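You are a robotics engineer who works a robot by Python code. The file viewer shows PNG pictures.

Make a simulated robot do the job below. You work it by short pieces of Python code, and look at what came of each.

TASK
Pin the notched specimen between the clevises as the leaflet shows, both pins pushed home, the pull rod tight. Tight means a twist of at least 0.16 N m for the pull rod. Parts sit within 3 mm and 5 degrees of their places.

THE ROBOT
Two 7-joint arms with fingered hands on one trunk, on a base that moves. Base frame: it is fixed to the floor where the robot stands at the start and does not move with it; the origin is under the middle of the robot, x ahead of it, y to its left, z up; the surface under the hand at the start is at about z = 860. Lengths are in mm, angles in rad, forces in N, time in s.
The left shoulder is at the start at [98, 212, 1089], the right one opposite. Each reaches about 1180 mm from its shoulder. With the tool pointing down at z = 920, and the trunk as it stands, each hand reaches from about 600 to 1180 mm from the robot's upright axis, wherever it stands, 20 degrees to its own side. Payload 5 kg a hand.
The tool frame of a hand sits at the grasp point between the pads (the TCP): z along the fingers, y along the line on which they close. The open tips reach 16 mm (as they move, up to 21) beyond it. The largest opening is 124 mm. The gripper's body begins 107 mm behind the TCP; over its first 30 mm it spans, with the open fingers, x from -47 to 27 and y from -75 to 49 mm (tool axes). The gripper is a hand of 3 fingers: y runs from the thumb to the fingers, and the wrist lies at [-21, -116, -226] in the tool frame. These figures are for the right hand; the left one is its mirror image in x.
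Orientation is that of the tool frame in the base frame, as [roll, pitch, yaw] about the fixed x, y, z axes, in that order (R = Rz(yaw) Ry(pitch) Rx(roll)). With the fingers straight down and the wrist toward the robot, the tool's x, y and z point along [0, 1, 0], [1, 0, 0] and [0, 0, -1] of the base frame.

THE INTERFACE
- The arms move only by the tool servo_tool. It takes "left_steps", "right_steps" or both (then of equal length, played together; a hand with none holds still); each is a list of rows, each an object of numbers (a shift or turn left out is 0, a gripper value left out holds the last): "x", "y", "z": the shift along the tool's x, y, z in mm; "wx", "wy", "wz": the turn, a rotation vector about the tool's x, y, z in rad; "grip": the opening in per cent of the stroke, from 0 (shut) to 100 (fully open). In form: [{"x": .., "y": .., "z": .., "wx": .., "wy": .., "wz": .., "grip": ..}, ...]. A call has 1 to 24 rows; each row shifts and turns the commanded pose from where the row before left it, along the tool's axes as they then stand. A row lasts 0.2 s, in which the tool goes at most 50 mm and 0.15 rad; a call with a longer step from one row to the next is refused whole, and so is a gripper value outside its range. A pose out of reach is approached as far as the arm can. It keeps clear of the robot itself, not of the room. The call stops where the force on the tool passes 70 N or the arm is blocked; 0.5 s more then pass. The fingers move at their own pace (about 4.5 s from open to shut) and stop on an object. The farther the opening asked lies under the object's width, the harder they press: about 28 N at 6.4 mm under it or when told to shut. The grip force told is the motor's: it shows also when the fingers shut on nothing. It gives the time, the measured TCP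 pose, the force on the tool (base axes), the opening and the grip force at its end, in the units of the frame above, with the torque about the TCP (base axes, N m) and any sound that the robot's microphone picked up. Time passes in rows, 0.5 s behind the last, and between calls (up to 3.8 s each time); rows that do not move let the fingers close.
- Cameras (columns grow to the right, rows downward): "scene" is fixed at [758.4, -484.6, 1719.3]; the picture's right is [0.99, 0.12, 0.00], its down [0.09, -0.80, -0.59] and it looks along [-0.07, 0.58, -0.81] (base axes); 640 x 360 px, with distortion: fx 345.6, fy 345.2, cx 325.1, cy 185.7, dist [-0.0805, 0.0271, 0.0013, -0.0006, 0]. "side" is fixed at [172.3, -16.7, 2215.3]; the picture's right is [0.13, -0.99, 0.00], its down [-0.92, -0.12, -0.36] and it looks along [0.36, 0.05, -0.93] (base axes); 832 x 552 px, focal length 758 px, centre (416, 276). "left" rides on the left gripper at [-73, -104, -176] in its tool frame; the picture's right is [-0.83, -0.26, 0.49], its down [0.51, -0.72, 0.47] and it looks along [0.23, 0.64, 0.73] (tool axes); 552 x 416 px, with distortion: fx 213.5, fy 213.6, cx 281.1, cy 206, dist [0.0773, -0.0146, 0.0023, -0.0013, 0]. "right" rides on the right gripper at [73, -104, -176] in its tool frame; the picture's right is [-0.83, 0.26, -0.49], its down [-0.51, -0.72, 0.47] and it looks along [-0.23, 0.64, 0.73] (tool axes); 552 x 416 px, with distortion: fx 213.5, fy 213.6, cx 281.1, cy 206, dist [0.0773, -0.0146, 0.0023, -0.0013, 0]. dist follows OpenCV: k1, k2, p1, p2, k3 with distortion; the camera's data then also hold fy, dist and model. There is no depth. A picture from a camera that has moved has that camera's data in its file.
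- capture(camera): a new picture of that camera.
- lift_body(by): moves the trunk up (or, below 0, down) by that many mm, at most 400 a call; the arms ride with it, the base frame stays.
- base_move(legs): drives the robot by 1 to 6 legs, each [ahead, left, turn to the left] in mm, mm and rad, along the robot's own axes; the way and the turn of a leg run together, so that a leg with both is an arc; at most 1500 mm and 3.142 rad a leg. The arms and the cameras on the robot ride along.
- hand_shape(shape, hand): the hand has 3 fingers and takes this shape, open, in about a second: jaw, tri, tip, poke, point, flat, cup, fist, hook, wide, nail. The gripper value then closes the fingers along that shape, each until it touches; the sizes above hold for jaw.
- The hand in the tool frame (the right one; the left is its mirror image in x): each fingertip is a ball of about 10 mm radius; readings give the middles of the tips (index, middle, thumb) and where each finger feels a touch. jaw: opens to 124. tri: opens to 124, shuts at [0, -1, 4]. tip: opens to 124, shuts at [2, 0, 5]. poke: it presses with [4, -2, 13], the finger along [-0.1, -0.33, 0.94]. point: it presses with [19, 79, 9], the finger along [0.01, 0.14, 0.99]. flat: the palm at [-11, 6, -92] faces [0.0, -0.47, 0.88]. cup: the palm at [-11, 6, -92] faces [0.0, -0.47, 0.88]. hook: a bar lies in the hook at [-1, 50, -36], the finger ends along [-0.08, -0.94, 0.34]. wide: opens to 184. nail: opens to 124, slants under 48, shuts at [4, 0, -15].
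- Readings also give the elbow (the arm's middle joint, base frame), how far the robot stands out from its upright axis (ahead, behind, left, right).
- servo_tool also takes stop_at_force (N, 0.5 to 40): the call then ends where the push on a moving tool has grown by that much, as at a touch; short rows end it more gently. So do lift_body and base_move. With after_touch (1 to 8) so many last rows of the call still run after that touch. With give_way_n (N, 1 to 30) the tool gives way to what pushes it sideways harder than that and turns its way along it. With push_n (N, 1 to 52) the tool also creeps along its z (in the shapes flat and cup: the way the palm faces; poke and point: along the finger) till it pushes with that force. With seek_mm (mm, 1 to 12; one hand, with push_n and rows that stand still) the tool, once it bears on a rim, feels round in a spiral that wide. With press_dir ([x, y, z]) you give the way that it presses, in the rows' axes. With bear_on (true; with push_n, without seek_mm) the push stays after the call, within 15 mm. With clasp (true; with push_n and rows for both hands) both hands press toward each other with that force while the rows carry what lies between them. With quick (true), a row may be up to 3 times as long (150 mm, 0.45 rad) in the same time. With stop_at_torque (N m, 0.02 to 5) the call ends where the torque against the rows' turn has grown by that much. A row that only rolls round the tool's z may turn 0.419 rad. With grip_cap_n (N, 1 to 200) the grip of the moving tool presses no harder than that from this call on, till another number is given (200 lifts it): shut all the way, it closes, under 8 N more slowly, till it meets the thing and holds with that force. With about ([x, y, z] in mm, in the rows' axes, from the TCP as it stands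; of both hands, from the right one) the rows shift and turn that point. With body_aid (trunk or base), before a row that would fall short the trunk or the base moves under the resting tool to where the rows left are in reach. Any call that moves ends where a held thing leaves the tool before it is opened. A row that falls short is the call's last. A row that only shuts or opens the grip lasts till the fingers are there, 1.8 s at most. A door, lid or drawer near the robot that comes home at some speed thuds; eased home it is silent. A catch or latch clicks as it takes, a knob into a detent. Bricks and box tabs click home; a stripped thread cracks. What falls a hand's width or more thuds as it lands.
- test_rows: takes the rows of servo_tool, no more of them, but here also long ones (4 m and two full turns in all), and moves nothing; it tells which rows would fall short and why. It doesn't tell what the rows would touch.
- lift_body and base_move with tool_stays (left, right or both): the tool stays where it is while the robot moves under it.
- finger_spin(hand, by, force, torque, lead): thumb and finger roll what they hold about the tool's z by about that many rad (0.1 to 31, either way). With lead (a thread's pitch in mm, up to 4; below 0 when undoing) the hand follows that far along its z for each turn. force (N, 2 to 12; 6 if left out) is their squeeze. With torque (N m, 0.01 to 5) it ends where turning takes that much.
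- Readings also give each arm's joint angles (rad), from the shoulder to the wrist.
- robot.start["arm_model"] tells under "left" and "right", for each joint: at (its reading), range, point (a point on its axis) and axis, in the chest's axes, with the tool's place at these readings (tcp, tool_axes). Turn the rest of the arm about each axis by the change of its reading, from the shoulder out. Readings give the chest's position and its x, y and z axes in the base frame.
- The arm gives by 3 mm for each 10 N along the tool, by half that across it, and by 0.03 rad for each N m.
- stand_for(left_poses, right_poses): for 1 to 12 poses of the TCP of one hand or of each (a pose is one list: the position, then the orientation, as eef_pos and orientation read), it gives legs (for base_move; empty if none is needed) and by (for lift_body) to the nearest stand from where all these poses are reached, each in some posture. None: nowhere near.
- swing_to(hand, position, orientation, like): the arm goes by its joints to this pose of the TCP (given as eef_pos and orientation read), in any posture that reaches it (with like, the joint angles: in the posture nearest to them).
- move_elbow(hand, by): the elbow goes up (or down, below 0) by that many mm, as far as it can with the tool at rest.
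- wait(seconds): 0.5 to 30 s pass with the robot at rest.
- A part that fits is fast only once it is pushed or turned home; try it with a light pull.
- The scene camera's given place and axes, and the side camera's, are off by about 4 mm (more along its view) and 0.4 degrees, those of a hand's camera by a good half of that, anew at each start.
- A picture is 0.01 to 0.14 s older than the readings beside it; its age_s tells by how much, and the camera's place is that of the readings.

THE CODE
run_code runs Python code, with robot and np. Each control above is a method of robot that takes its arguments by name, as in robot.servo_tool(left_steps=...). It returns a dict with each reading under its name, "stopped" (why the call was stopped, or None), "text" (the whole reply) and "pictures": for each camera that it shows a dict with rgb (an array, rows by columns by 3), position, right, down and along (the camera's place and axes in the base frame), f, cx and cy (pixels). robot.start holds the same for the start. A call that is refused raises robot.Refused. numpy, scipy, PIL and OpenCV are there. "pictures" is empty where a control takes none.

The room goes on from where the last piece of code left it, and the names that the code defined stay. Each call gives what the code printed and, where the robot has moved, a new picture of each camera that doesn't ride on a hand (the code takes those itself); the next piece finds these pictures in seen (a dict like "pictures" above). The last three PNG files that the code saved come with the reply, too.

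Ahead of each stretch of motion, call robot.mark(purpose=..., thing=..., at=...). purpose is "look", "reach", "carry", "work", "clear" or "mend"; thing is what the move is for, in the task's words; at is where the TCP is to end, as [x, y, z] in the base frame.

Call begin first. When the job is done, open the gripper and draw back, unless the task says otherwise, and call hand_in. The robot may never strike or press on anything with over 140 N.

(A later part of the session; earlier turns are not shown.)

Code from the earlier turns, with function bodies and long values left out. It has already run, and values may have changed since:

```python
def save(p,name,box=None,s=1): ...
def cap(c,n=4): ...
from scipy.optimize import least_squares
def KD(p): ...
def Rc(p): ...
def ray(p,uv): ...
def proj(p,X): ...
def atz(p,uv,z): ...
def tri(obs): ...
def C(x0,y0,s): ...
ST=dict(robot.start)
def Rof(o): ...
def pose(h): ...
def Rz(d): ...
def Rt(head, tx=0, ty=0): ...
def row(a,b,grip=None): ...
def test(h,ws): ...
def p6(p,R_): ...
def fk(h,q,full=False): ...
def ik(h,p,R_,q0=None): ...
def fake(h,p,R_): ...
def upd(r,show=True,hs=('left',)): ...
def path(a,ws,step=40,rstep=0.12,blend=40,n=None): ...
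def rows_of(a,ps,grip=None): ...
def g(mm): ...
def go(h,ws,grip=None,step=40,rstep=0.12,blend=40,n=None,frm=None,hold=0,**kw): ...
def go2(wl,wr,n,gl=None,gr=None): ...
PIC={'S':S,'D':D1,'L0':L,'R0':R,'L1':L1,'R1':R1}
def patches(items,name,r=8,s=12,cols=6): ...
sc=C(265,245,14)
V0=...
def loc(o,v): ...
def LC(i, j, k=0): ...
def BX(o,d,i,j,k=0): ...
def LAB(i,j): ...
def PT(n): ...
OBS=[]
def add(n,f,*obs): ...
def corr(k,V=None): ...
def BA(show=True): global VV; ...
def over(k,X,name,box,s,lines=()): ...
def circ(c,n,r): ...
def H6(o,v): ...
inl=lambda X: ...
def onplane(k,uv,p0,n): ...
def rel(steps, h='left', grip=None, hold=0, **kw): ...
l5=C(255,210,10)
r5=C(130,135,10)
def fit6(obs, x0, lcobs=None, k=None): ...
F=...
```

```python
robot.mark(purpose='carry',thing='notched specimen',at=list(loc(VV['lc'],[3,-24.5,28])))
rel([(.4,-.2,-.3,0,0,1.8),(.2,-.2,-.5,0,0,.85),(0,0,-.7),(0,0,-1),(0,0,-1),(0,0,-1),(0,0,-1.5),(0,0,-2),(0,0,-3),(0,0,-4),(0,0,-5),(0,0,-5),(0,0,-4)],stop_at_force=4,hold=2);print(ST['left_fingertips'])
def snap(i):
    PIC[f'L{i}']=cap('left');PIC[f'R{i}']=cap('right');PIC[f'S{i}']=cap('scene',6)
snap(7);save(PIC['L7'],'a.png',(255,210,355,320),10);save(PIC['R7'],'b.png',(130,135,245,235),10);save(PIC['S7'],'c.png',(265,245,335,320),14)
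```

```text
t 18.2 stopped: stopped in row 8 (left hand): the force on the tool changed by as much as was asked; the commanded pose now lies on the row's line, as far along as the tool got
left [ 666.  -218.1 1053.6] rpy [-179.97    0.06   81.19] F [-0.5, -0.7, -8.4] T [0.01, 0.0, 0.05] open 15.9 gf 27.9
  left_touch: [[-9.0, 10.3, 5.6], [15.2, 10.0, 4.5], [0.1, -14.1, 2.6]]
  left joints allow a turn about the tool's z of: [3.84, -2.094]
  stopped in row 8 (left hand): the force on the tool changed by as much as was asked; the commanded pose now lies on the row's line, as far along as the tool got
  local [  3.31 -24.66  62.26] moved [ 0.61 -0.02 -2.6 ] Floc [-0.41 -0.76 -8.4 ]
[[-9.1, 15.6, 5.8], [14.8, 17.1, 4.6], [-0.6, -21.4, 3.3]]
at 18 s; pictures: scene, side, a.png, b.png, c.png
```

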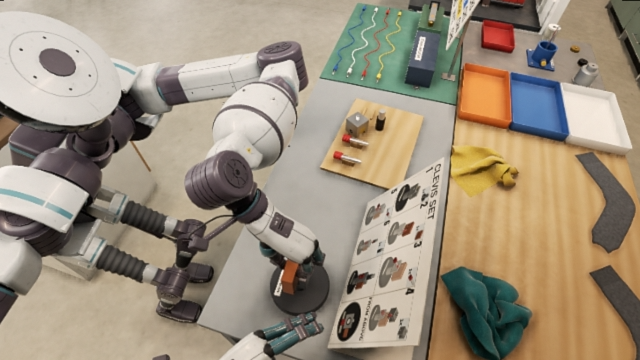

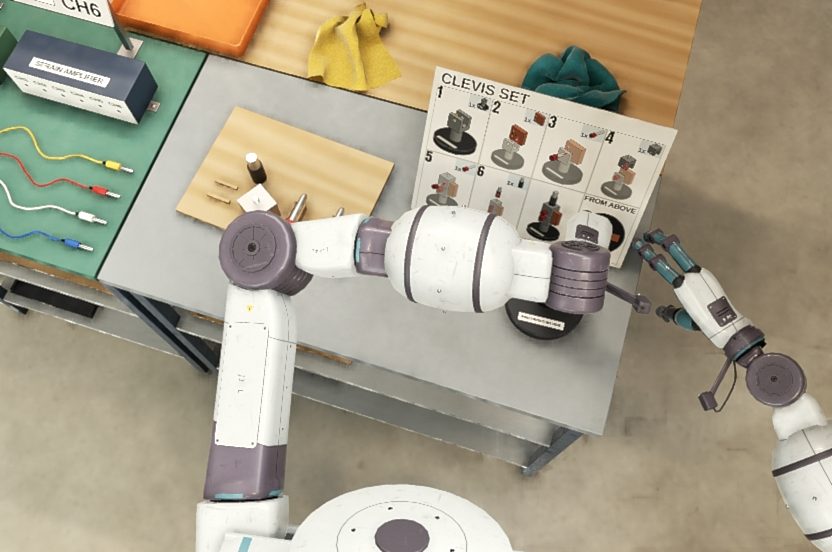

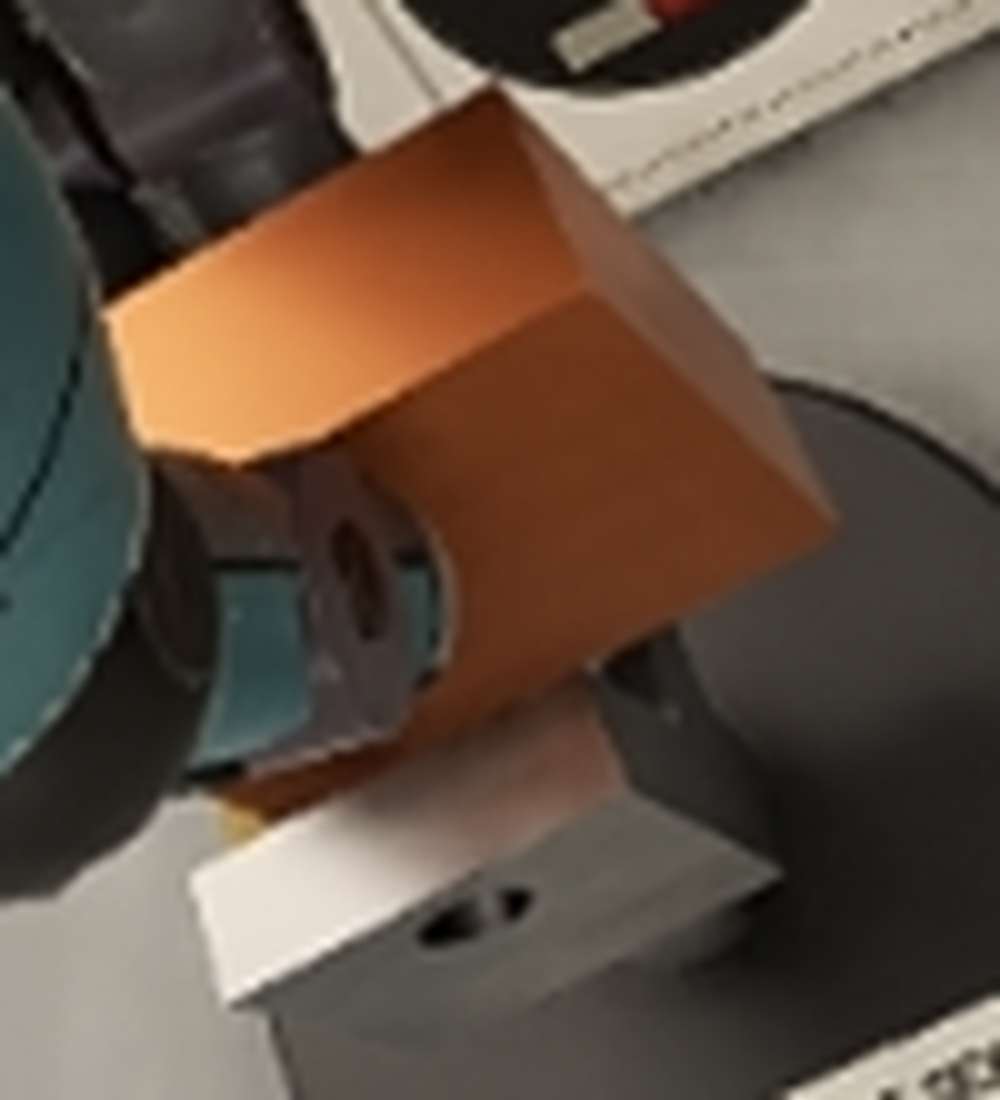

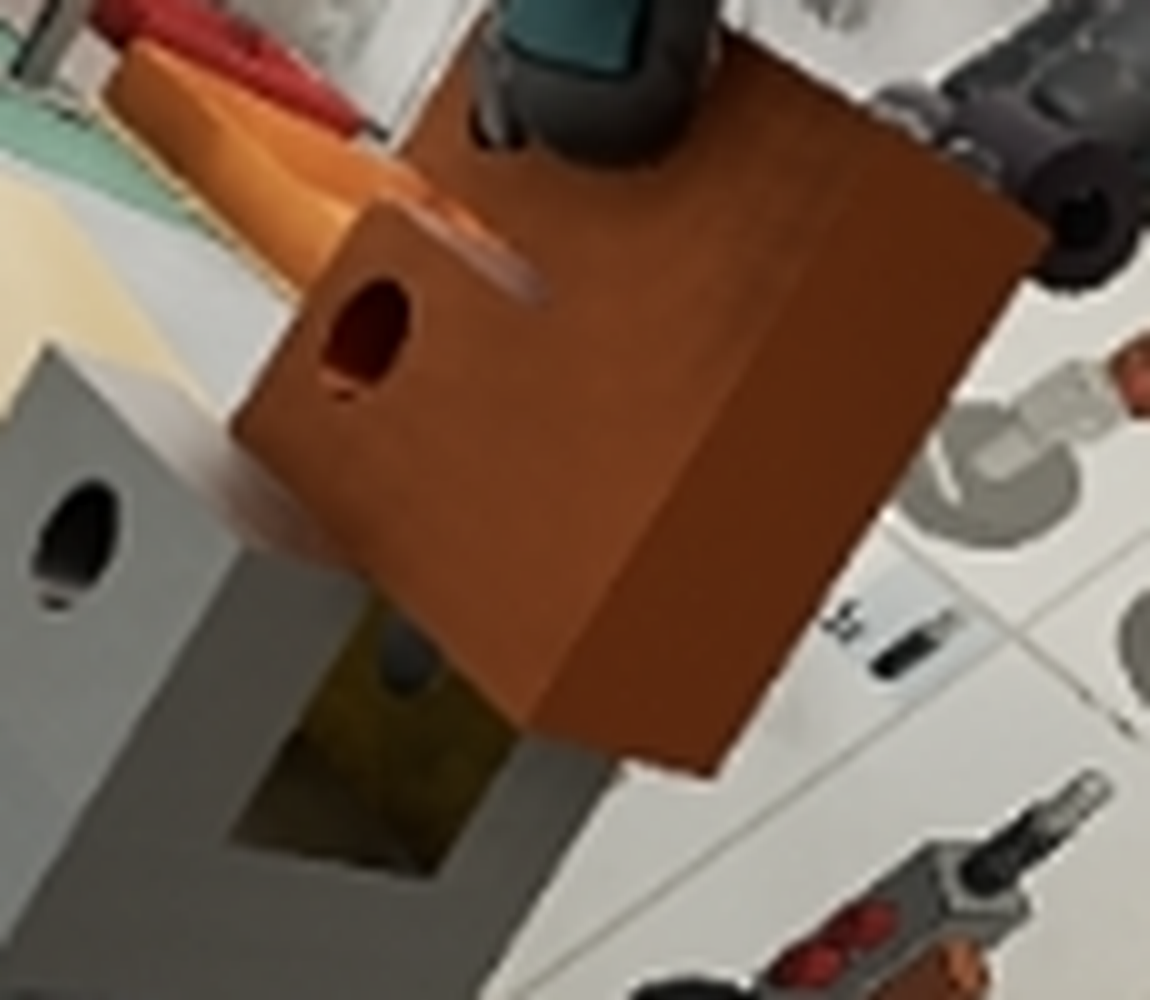

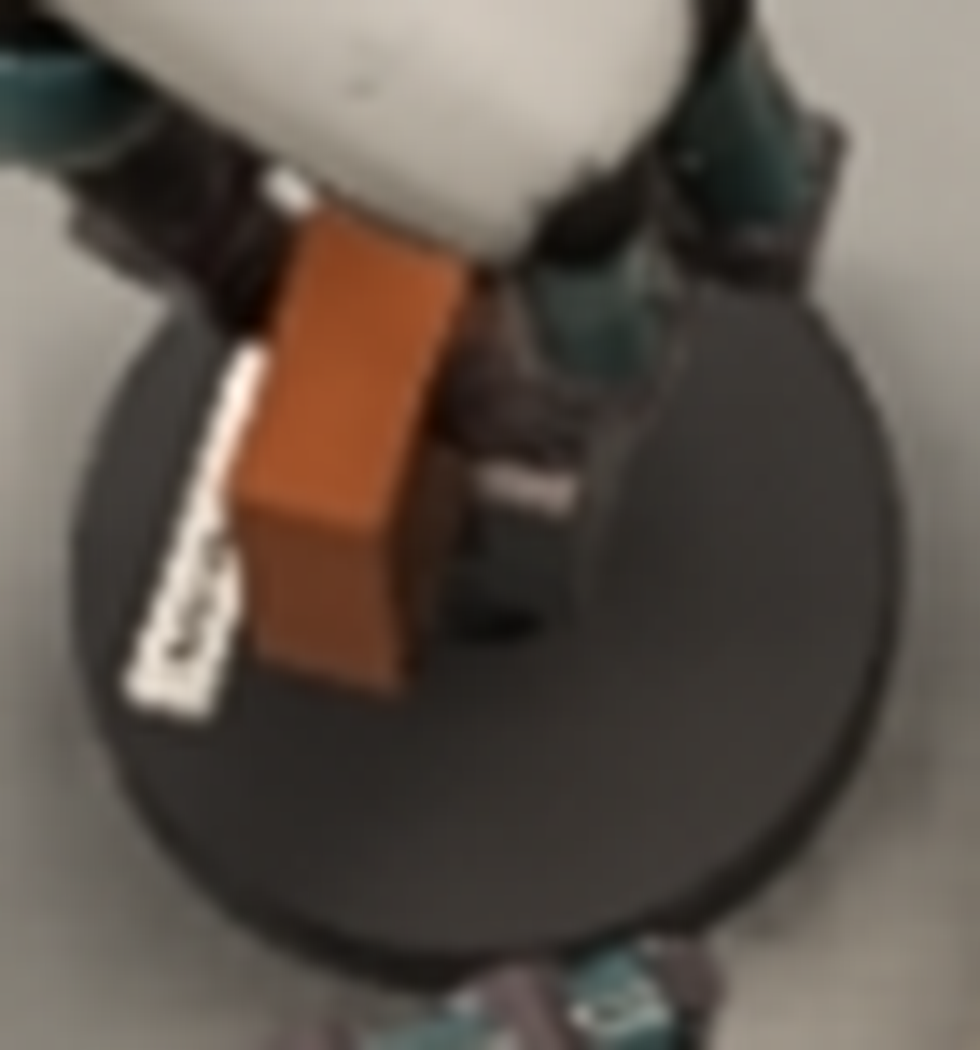

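```python
F=fit6([([-12,-37.5,0],[('L7',l5(590,284)),('R2',r5(888,132)),('S',sc(226,501))]),([12,-37.5,0],[('L7',l5(495,78)),('R2',r5(1051,233)),('S',sc(381,536))]),([-12,-37.5,-72],[('L7',l5(843,523)),('R2',r5(524,729)),('S',sc(260,658))]),([12,-37.5,-72],[('R2',r5(713,781)),('S',sc(406,696))]),([-12,37.5,-72],[('R2',r5(228,433))]),([-12,22.5,-52.5],[('R2',r5(366,341))])],VV['h5'],
 [(LC(-2,1),l5(227,1009)),(LC(-1,1),l5(187,878)),(LC(-2,-1),l5(633,790)),(LC(-2,-1,1),l5(785,875)),(LC(-2,0,3),l5(474,917))],'L7')
for v in [[0,37.5,-72],[0,-4.5,-72],[0,-37.5,-72]]: print(v,F(v))
W=lambda v:loc(VV['lc'],v)
ls=[[W([-12.6,27,0]),W([-12.6,-27,0]),W([-12.6,-27,-33.6]),W([12.6,-27,-33.6]),W([12.6,-27,0])],[W([-27,27,0]),W([-27,-27,0])]]
over('L7',[],'a.png',(270,260,340,320),16,ls)
PIC['R7'].update({k:PIC['R2'][k] for k in ['position','right','down','along']});VV['nR7']=VV['nR2']
over('R7',[],'b.png',(140,165,210,230),16,ls)
```

```text
pos [  0.11 -23.42  72.1 ] rot [ 0.05  0.68 -0.29] rms 0.26411310848167424 max 0.7904789569863055
[0, 37.5, -72] [-0.54 14.14  0.14]
[0, -4.5, -72] [ -0.76 -27.85   0.1 ]
[0, -37.5, -72] [ -0.93 -60.85   0.08]
at 18 s; pictures: a.png, b.png
```

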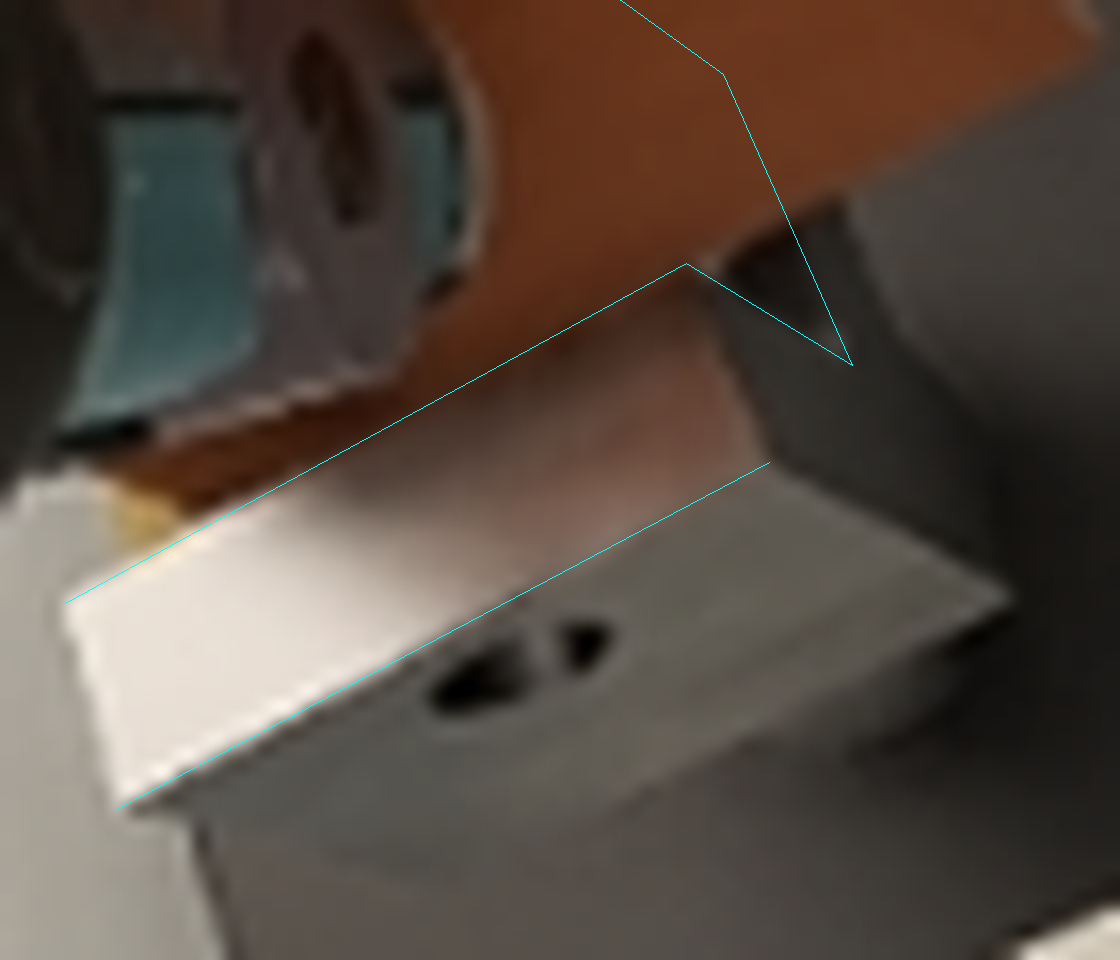

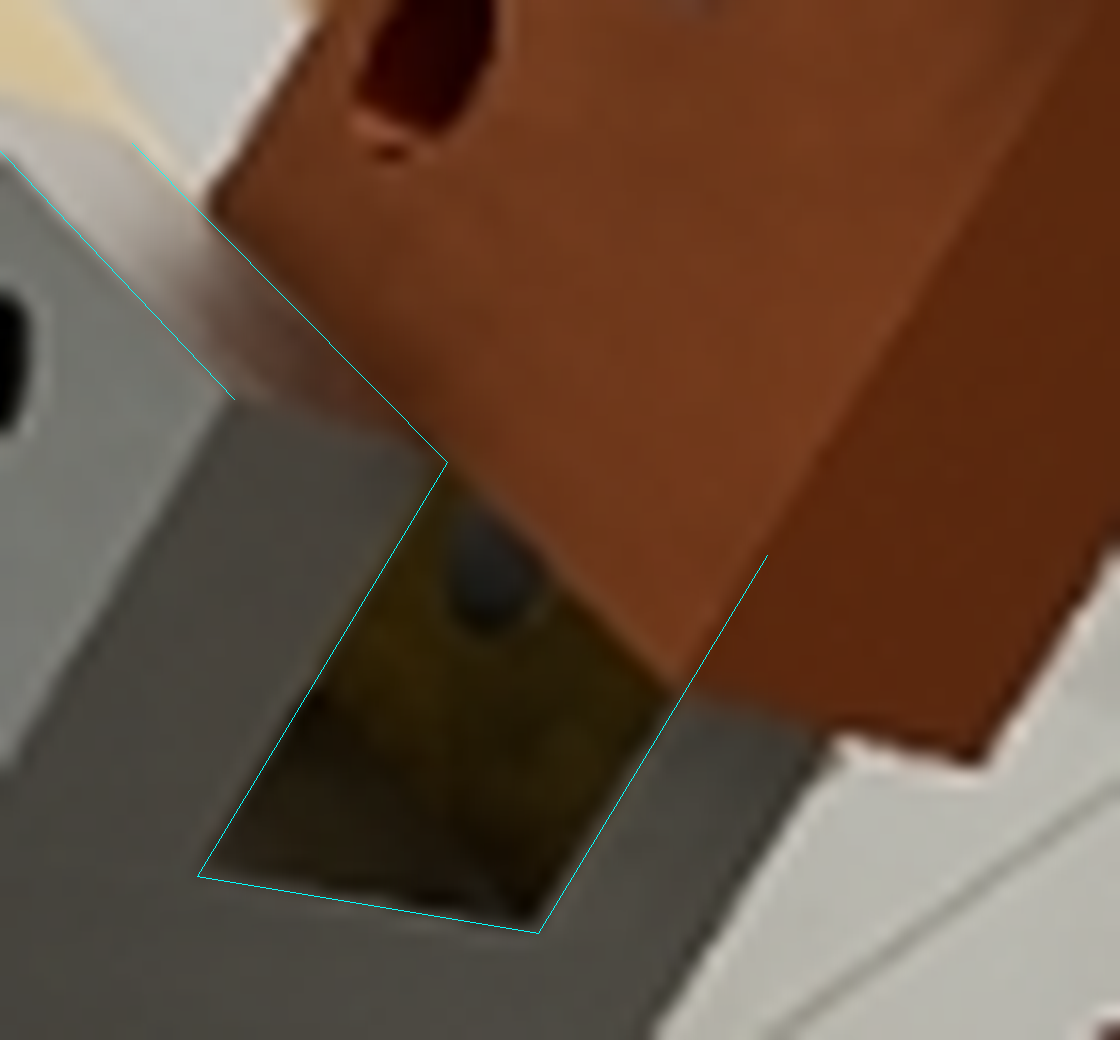

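```python
rel([(.1,0.2,.9,0,-.2,.1),(.25,.2,0,0,-.3,.15),(0,0,-.5),(0,0,-1),(0,0,-1),(0,0,-1.5),(0,0,-2),(0,0,-3),(0,0,-4),(0,0,-5),(0,0,-5),(0,0,-4),(0,0,-4)],stop_at_force=5,hold=2);print(ST['left_fingertips'])
snap(8);save(PIC['L8'],'a.png',(255,210,355,320),10);save(PIC['R8'],'b.png',(110,135,235,245),9)
```

```text
t 21.6 stopped: None
left [ 666.6 -218.9 1022.5] rpy [179.39  -0.29  81.7 ] F [-2.1, 0.4, -10.5] T [0.02, 0.03, -0.03] open 15.6 gf 27.9
  left_mean force: [-0.23, 0.27, -10.71]
  left_touch: [[-9.2, 10.0, 4.0], [14.6, 10.2, 4.9], [-0.1, -14.3, 2.4]]
  right_mean force: [0.0, 0.12, -0.11]
  left joints allow a turn about the tool's z of: [4.014, -2.094]
  local [  4.   -25.38  31.16] moved [  0.69  -0.72 -31.1 ] Floc [ -0.26   0.24 -10.71]
[[-9.1, 15.6, 5.8], [14.8, 17.1, 4.6], [-1.0, -21.8, 3.0]]
at 22 s; pictures: scene, side, a.png, b.png
```

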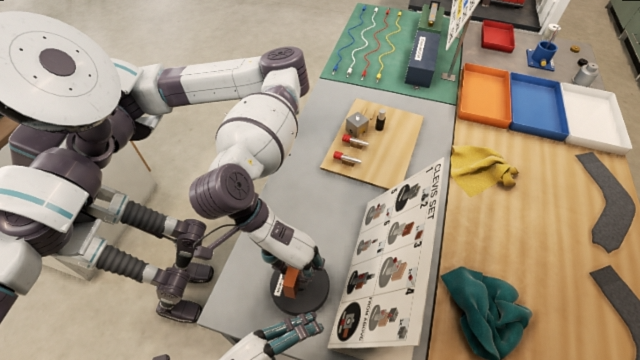

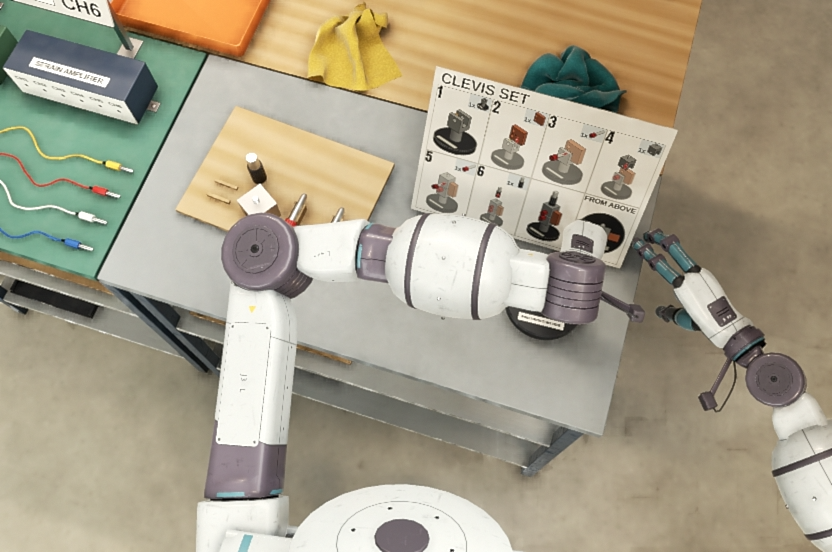

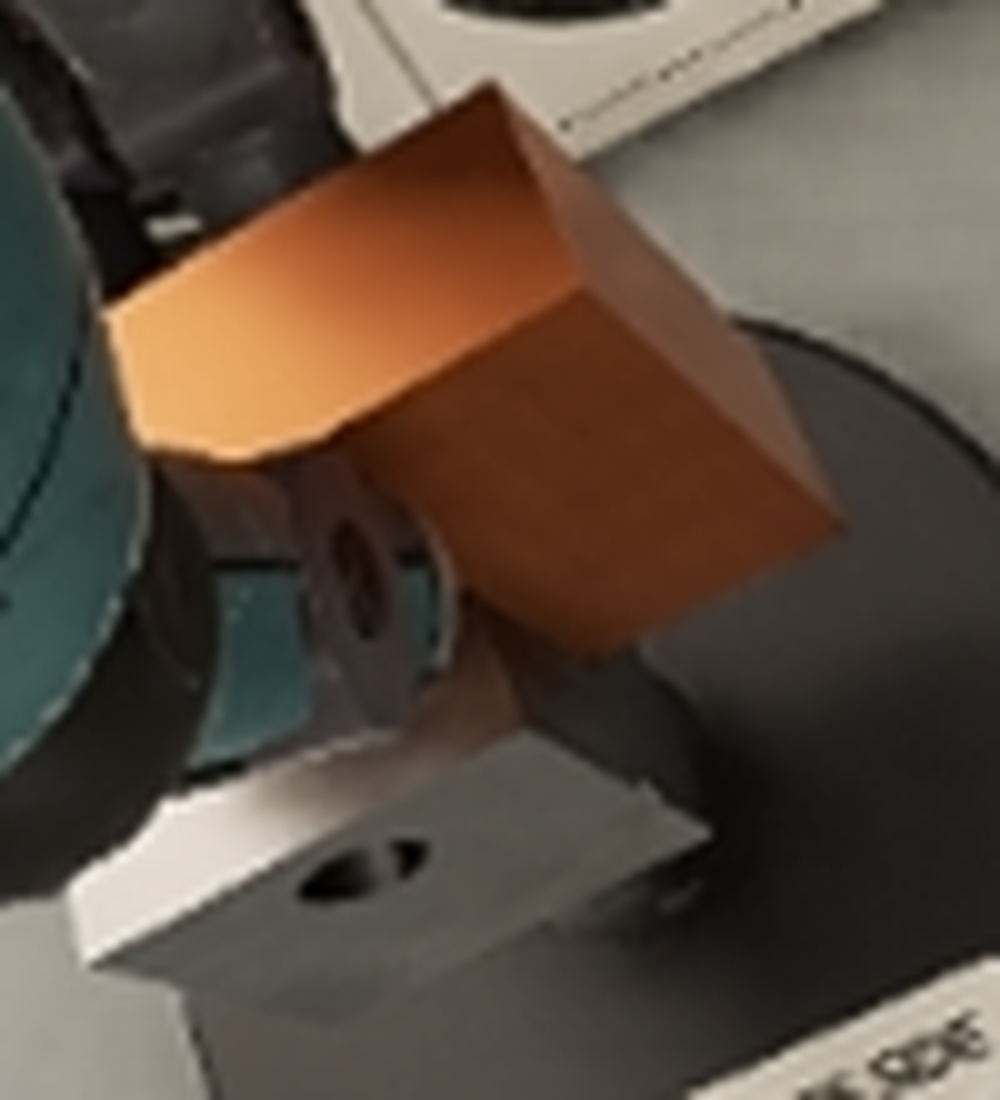

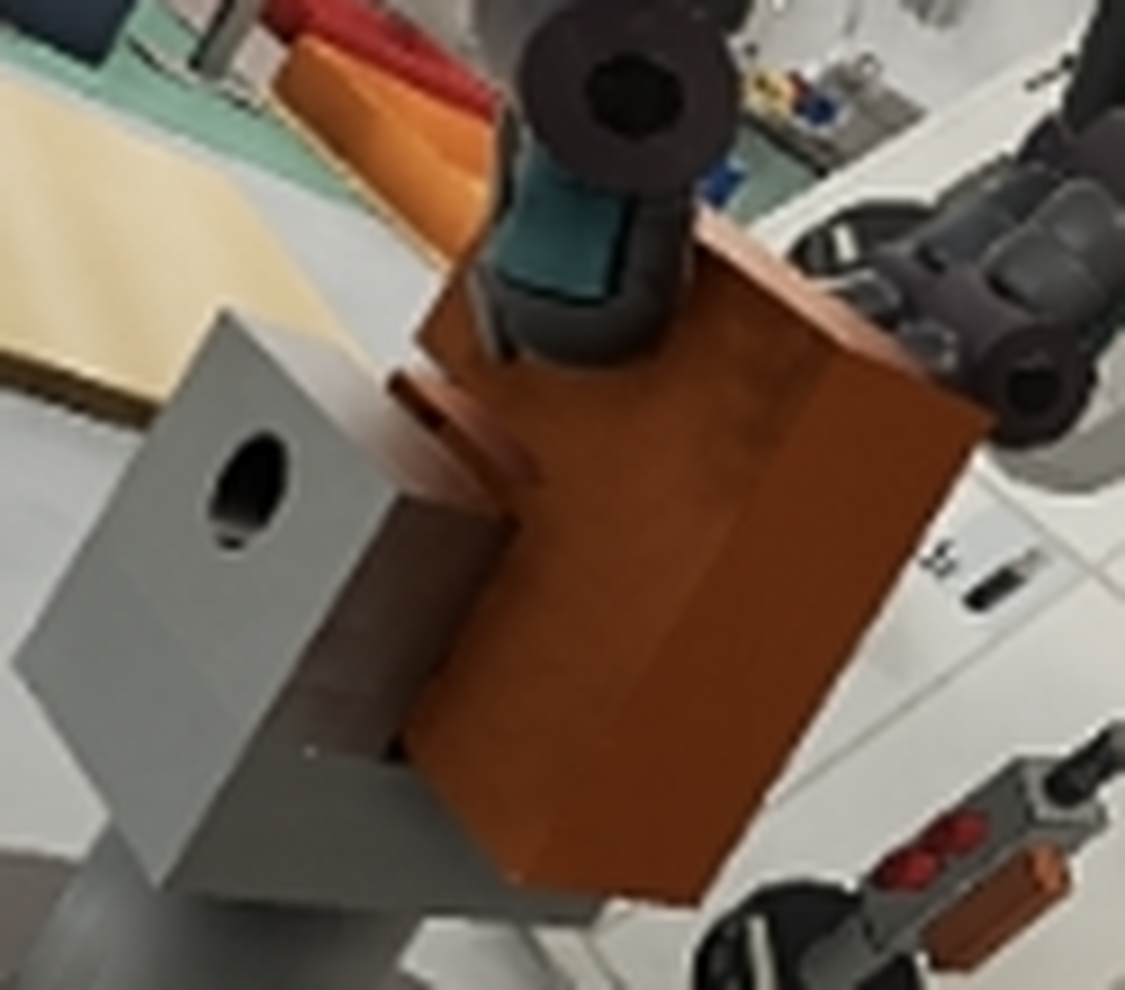

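```python
rel([(0,.7,-.8),(0,.7,-.7),(0,.6,0),(0,.5,0),(0,.5,0),(0,.5,0),(0,.5,0)],stop_at_force=2.5,hold=2)
rel([(0,0,-1)]*6,stop_at_force=11,hold=2)
upd(robot.wait(seconds=.5))
snap(9);save(PIC['L9'],'a.png',(255,210,355,320),10);save(PIC['R9'],'b.png',(110,135,235,245),9);save(PIC['S9'],'c.png',(265,245,335,320),14)
```

```text
t 23.8 stopped: stopped in row 8 (left hand): the force on the tool changed by as much as was asked; the commanded pose now lies on the row's line, as far along as the tool got
left [ 666.9 -214.4 1023. ] rpy [179.34  -0.17  81.76] F [0.3, -2.5, -10.3] T [-0.02, -0.04, 0.04] open 15.6 gf 28.0
  left_touch: [[-9.5, 9.7, 4.7], [14.9, 9.6, 5.0], [-1.0, -14.5, 2.9]]
  left joints allow a turn about the tool's z of: [4.014, -2.094]
  stopped in row 8 (left hand): the force on the tool changed by as much as was asked; the commanded pose now lies on the row's line, as far along as the tool got
  local [  3.74 -20.88  31.66] moved [-0.26  4.5   0.5 ] Floc [  0.61  -2.44 -10.3 ]
t 25.6 stopped: None
left [ 664.8 -216.  1020.3] rpy [179.11  -0.29  81.65] F [0.2, -6.4, -2.4] T [0.04, -0.09, -0.03] open 16.0 gf 27.9
  left_mean force: [0.01, -5.94, -1.48]
  left_touch: [[-8.5, 10.3, 4.6], [14.4, 10.2, 4.8], [-1.1, -13.6, 3.0]]
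  right_mean force: [0.14, 0.28, 0.19]
  left joints allow a turn about the tool's z of: [4.014, -2.094]
  local [  1.86 -22.72  28.96] moved [-1.89 -1.85 -2.7 ] Floc [ 0.74 -5.89 -1.48]
t 26.1 stopped: None
left [ 664.8 -216.  1020.3] rpy [179.11  -0.29  81.65] F [-0.4, -5.7, -0.8] T [0.05, -0.02, 0.01] open 16.0 gf 27.8
  left_mean force: [-0.13, -6.04, -1.25]
  left_touch: [[-9.4, 10.3, 5.2], [14.7, 9.3, 5.4], [-0.4, -13.8, 3.9]]
  right_mean force: [0.0, -0.2, 0.13]
at 26 s; pictures: scene, side, a.png, b.png, c.png
```

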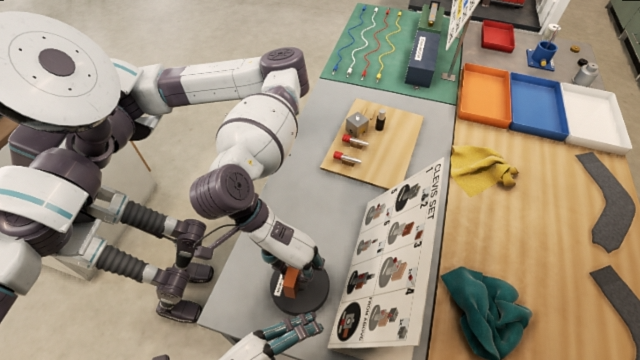

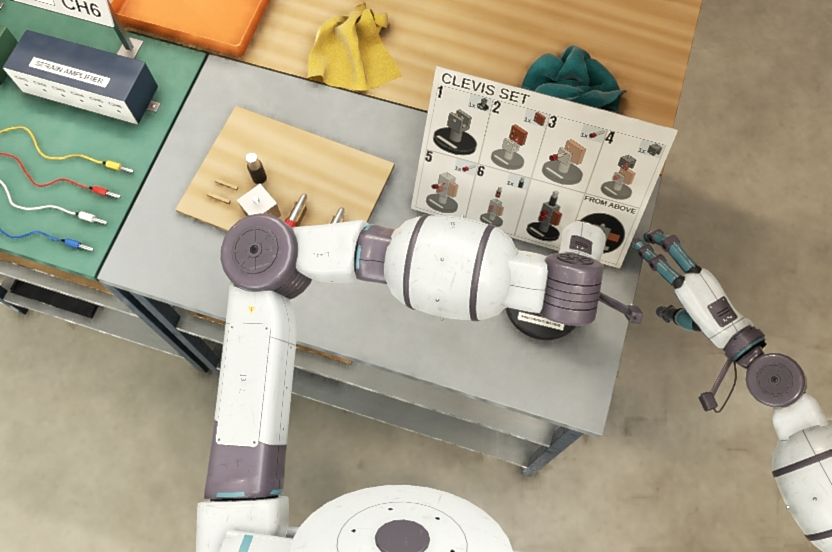

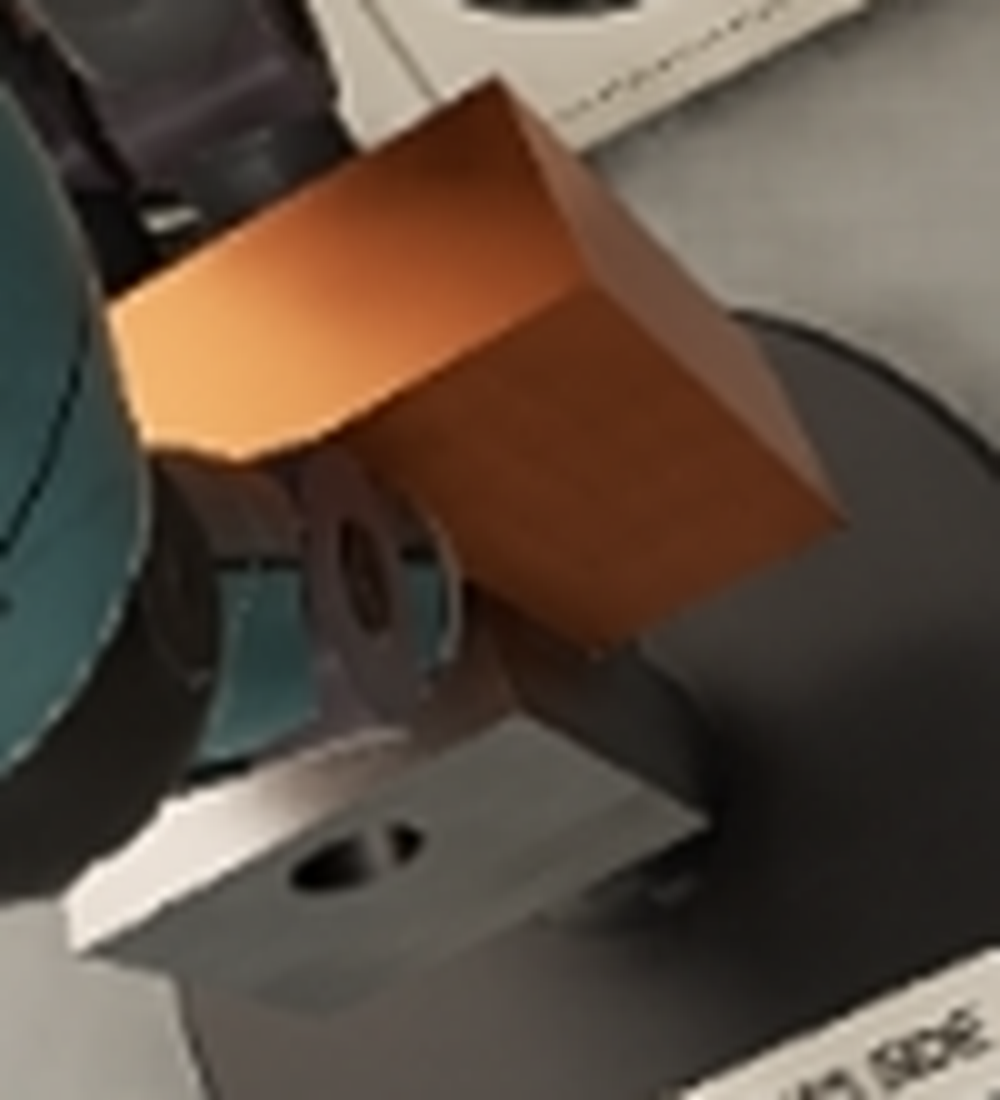

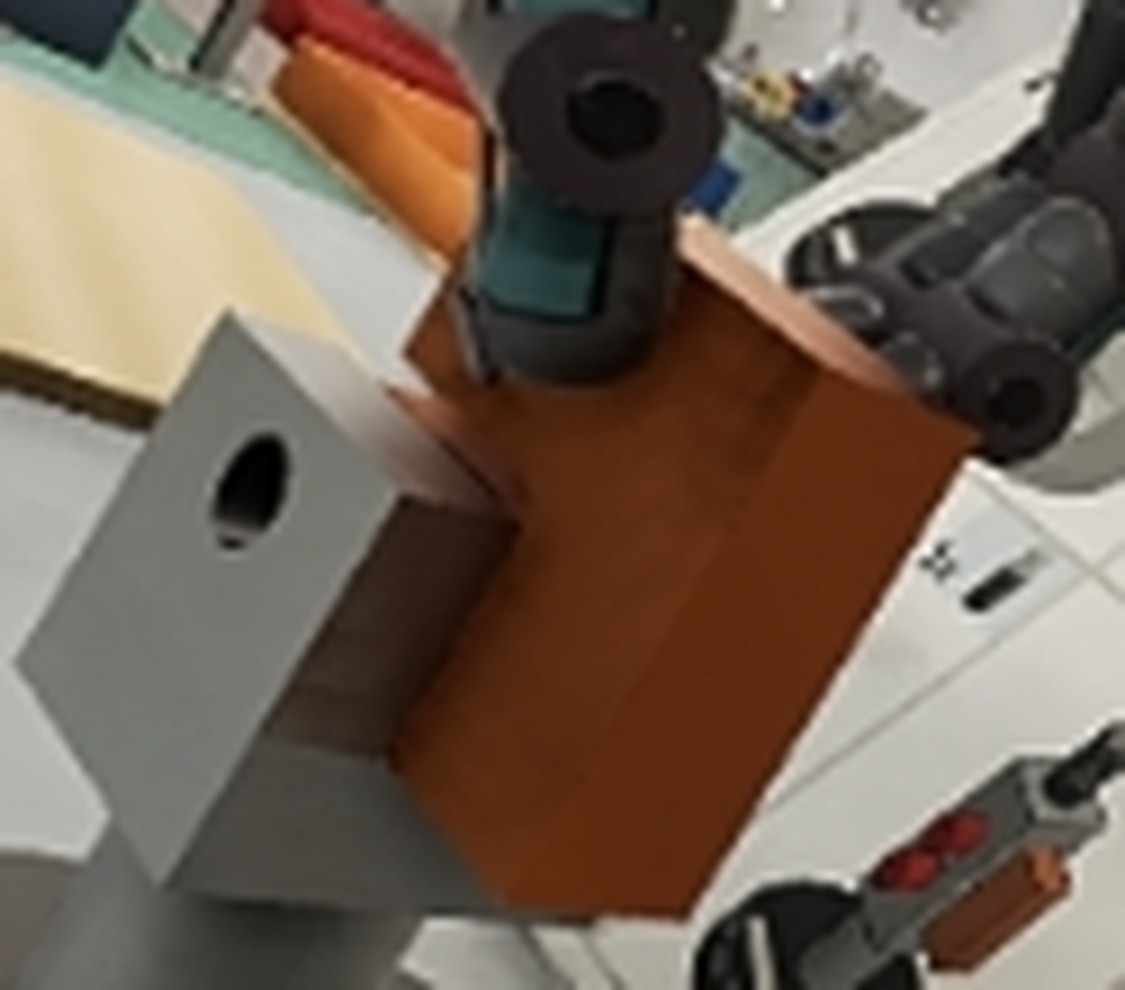

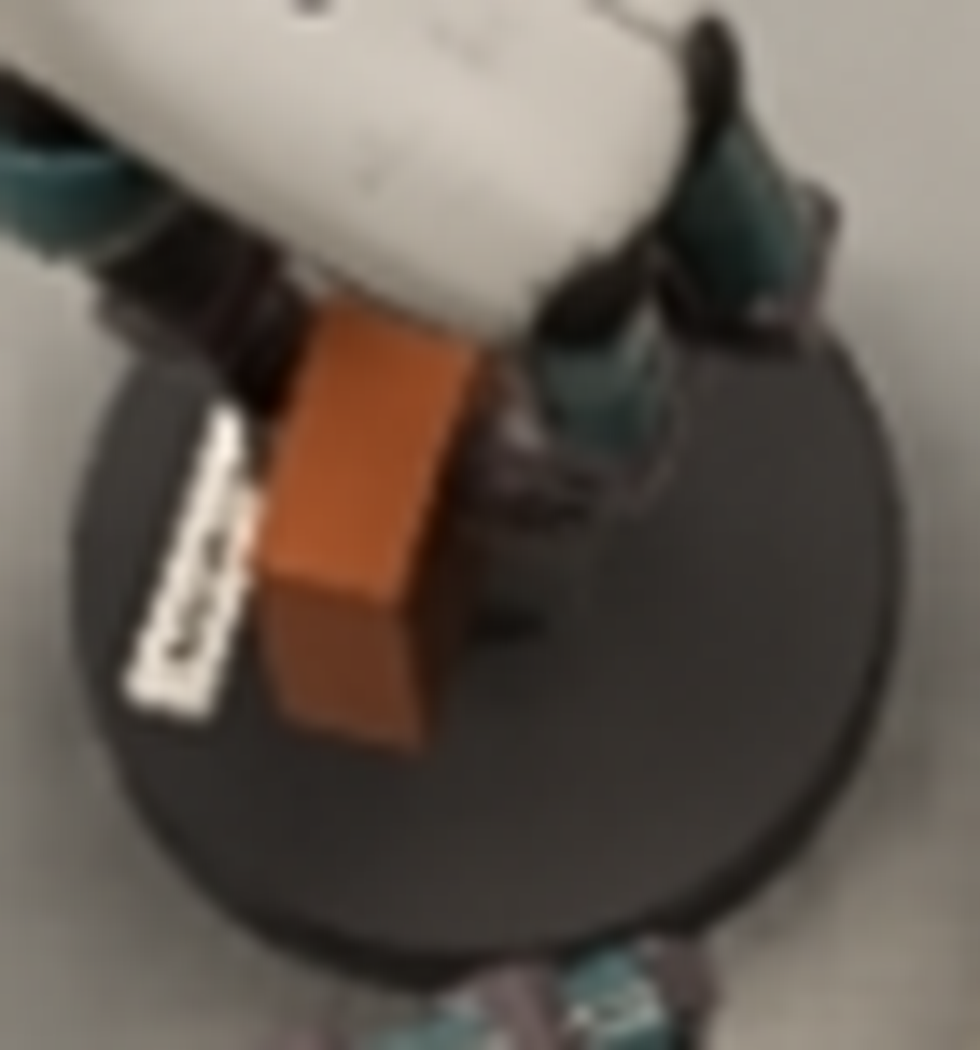

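```python
robot.mark(purpose='clear',thing='notched specimen',at=list(pose('left')[0]+[0,0,60]))
rel([(0,-.5,-.3),(0,0,0)],grip=g(46),hold=4)
snap(10);save(PIC['R10'],'a.png',(110,135,235,245),7)
save(PIC['L1'],'b.png',(375,185,515,285),9);save(PIC['L2'],'c.png',(395,130,552,255),8)
```

```text
t 30.0 stopped: None
left [ 667.1 -216.  1015.7] rpy [179.11  -0.29  81.65] F [0.3, 0.2, -0.1] T [0.03, 0.04, 0.02] open 43.8 gf 0.1
  left_mean force: [-0.16, -0.17, -0.02]
  right_mean force: [-0.13, -0.14, 0.07]
  left joints allow a turn about the tool's z of: [4.014, -2.094]
  local [  4.14 -22.44  24.36] moved [ 2.28  0.28 -4.6 ] Floc [-0.14 -0.19 -0.02]
at 30 s; pictures: scene, side, a.png, b.png, c.png
```

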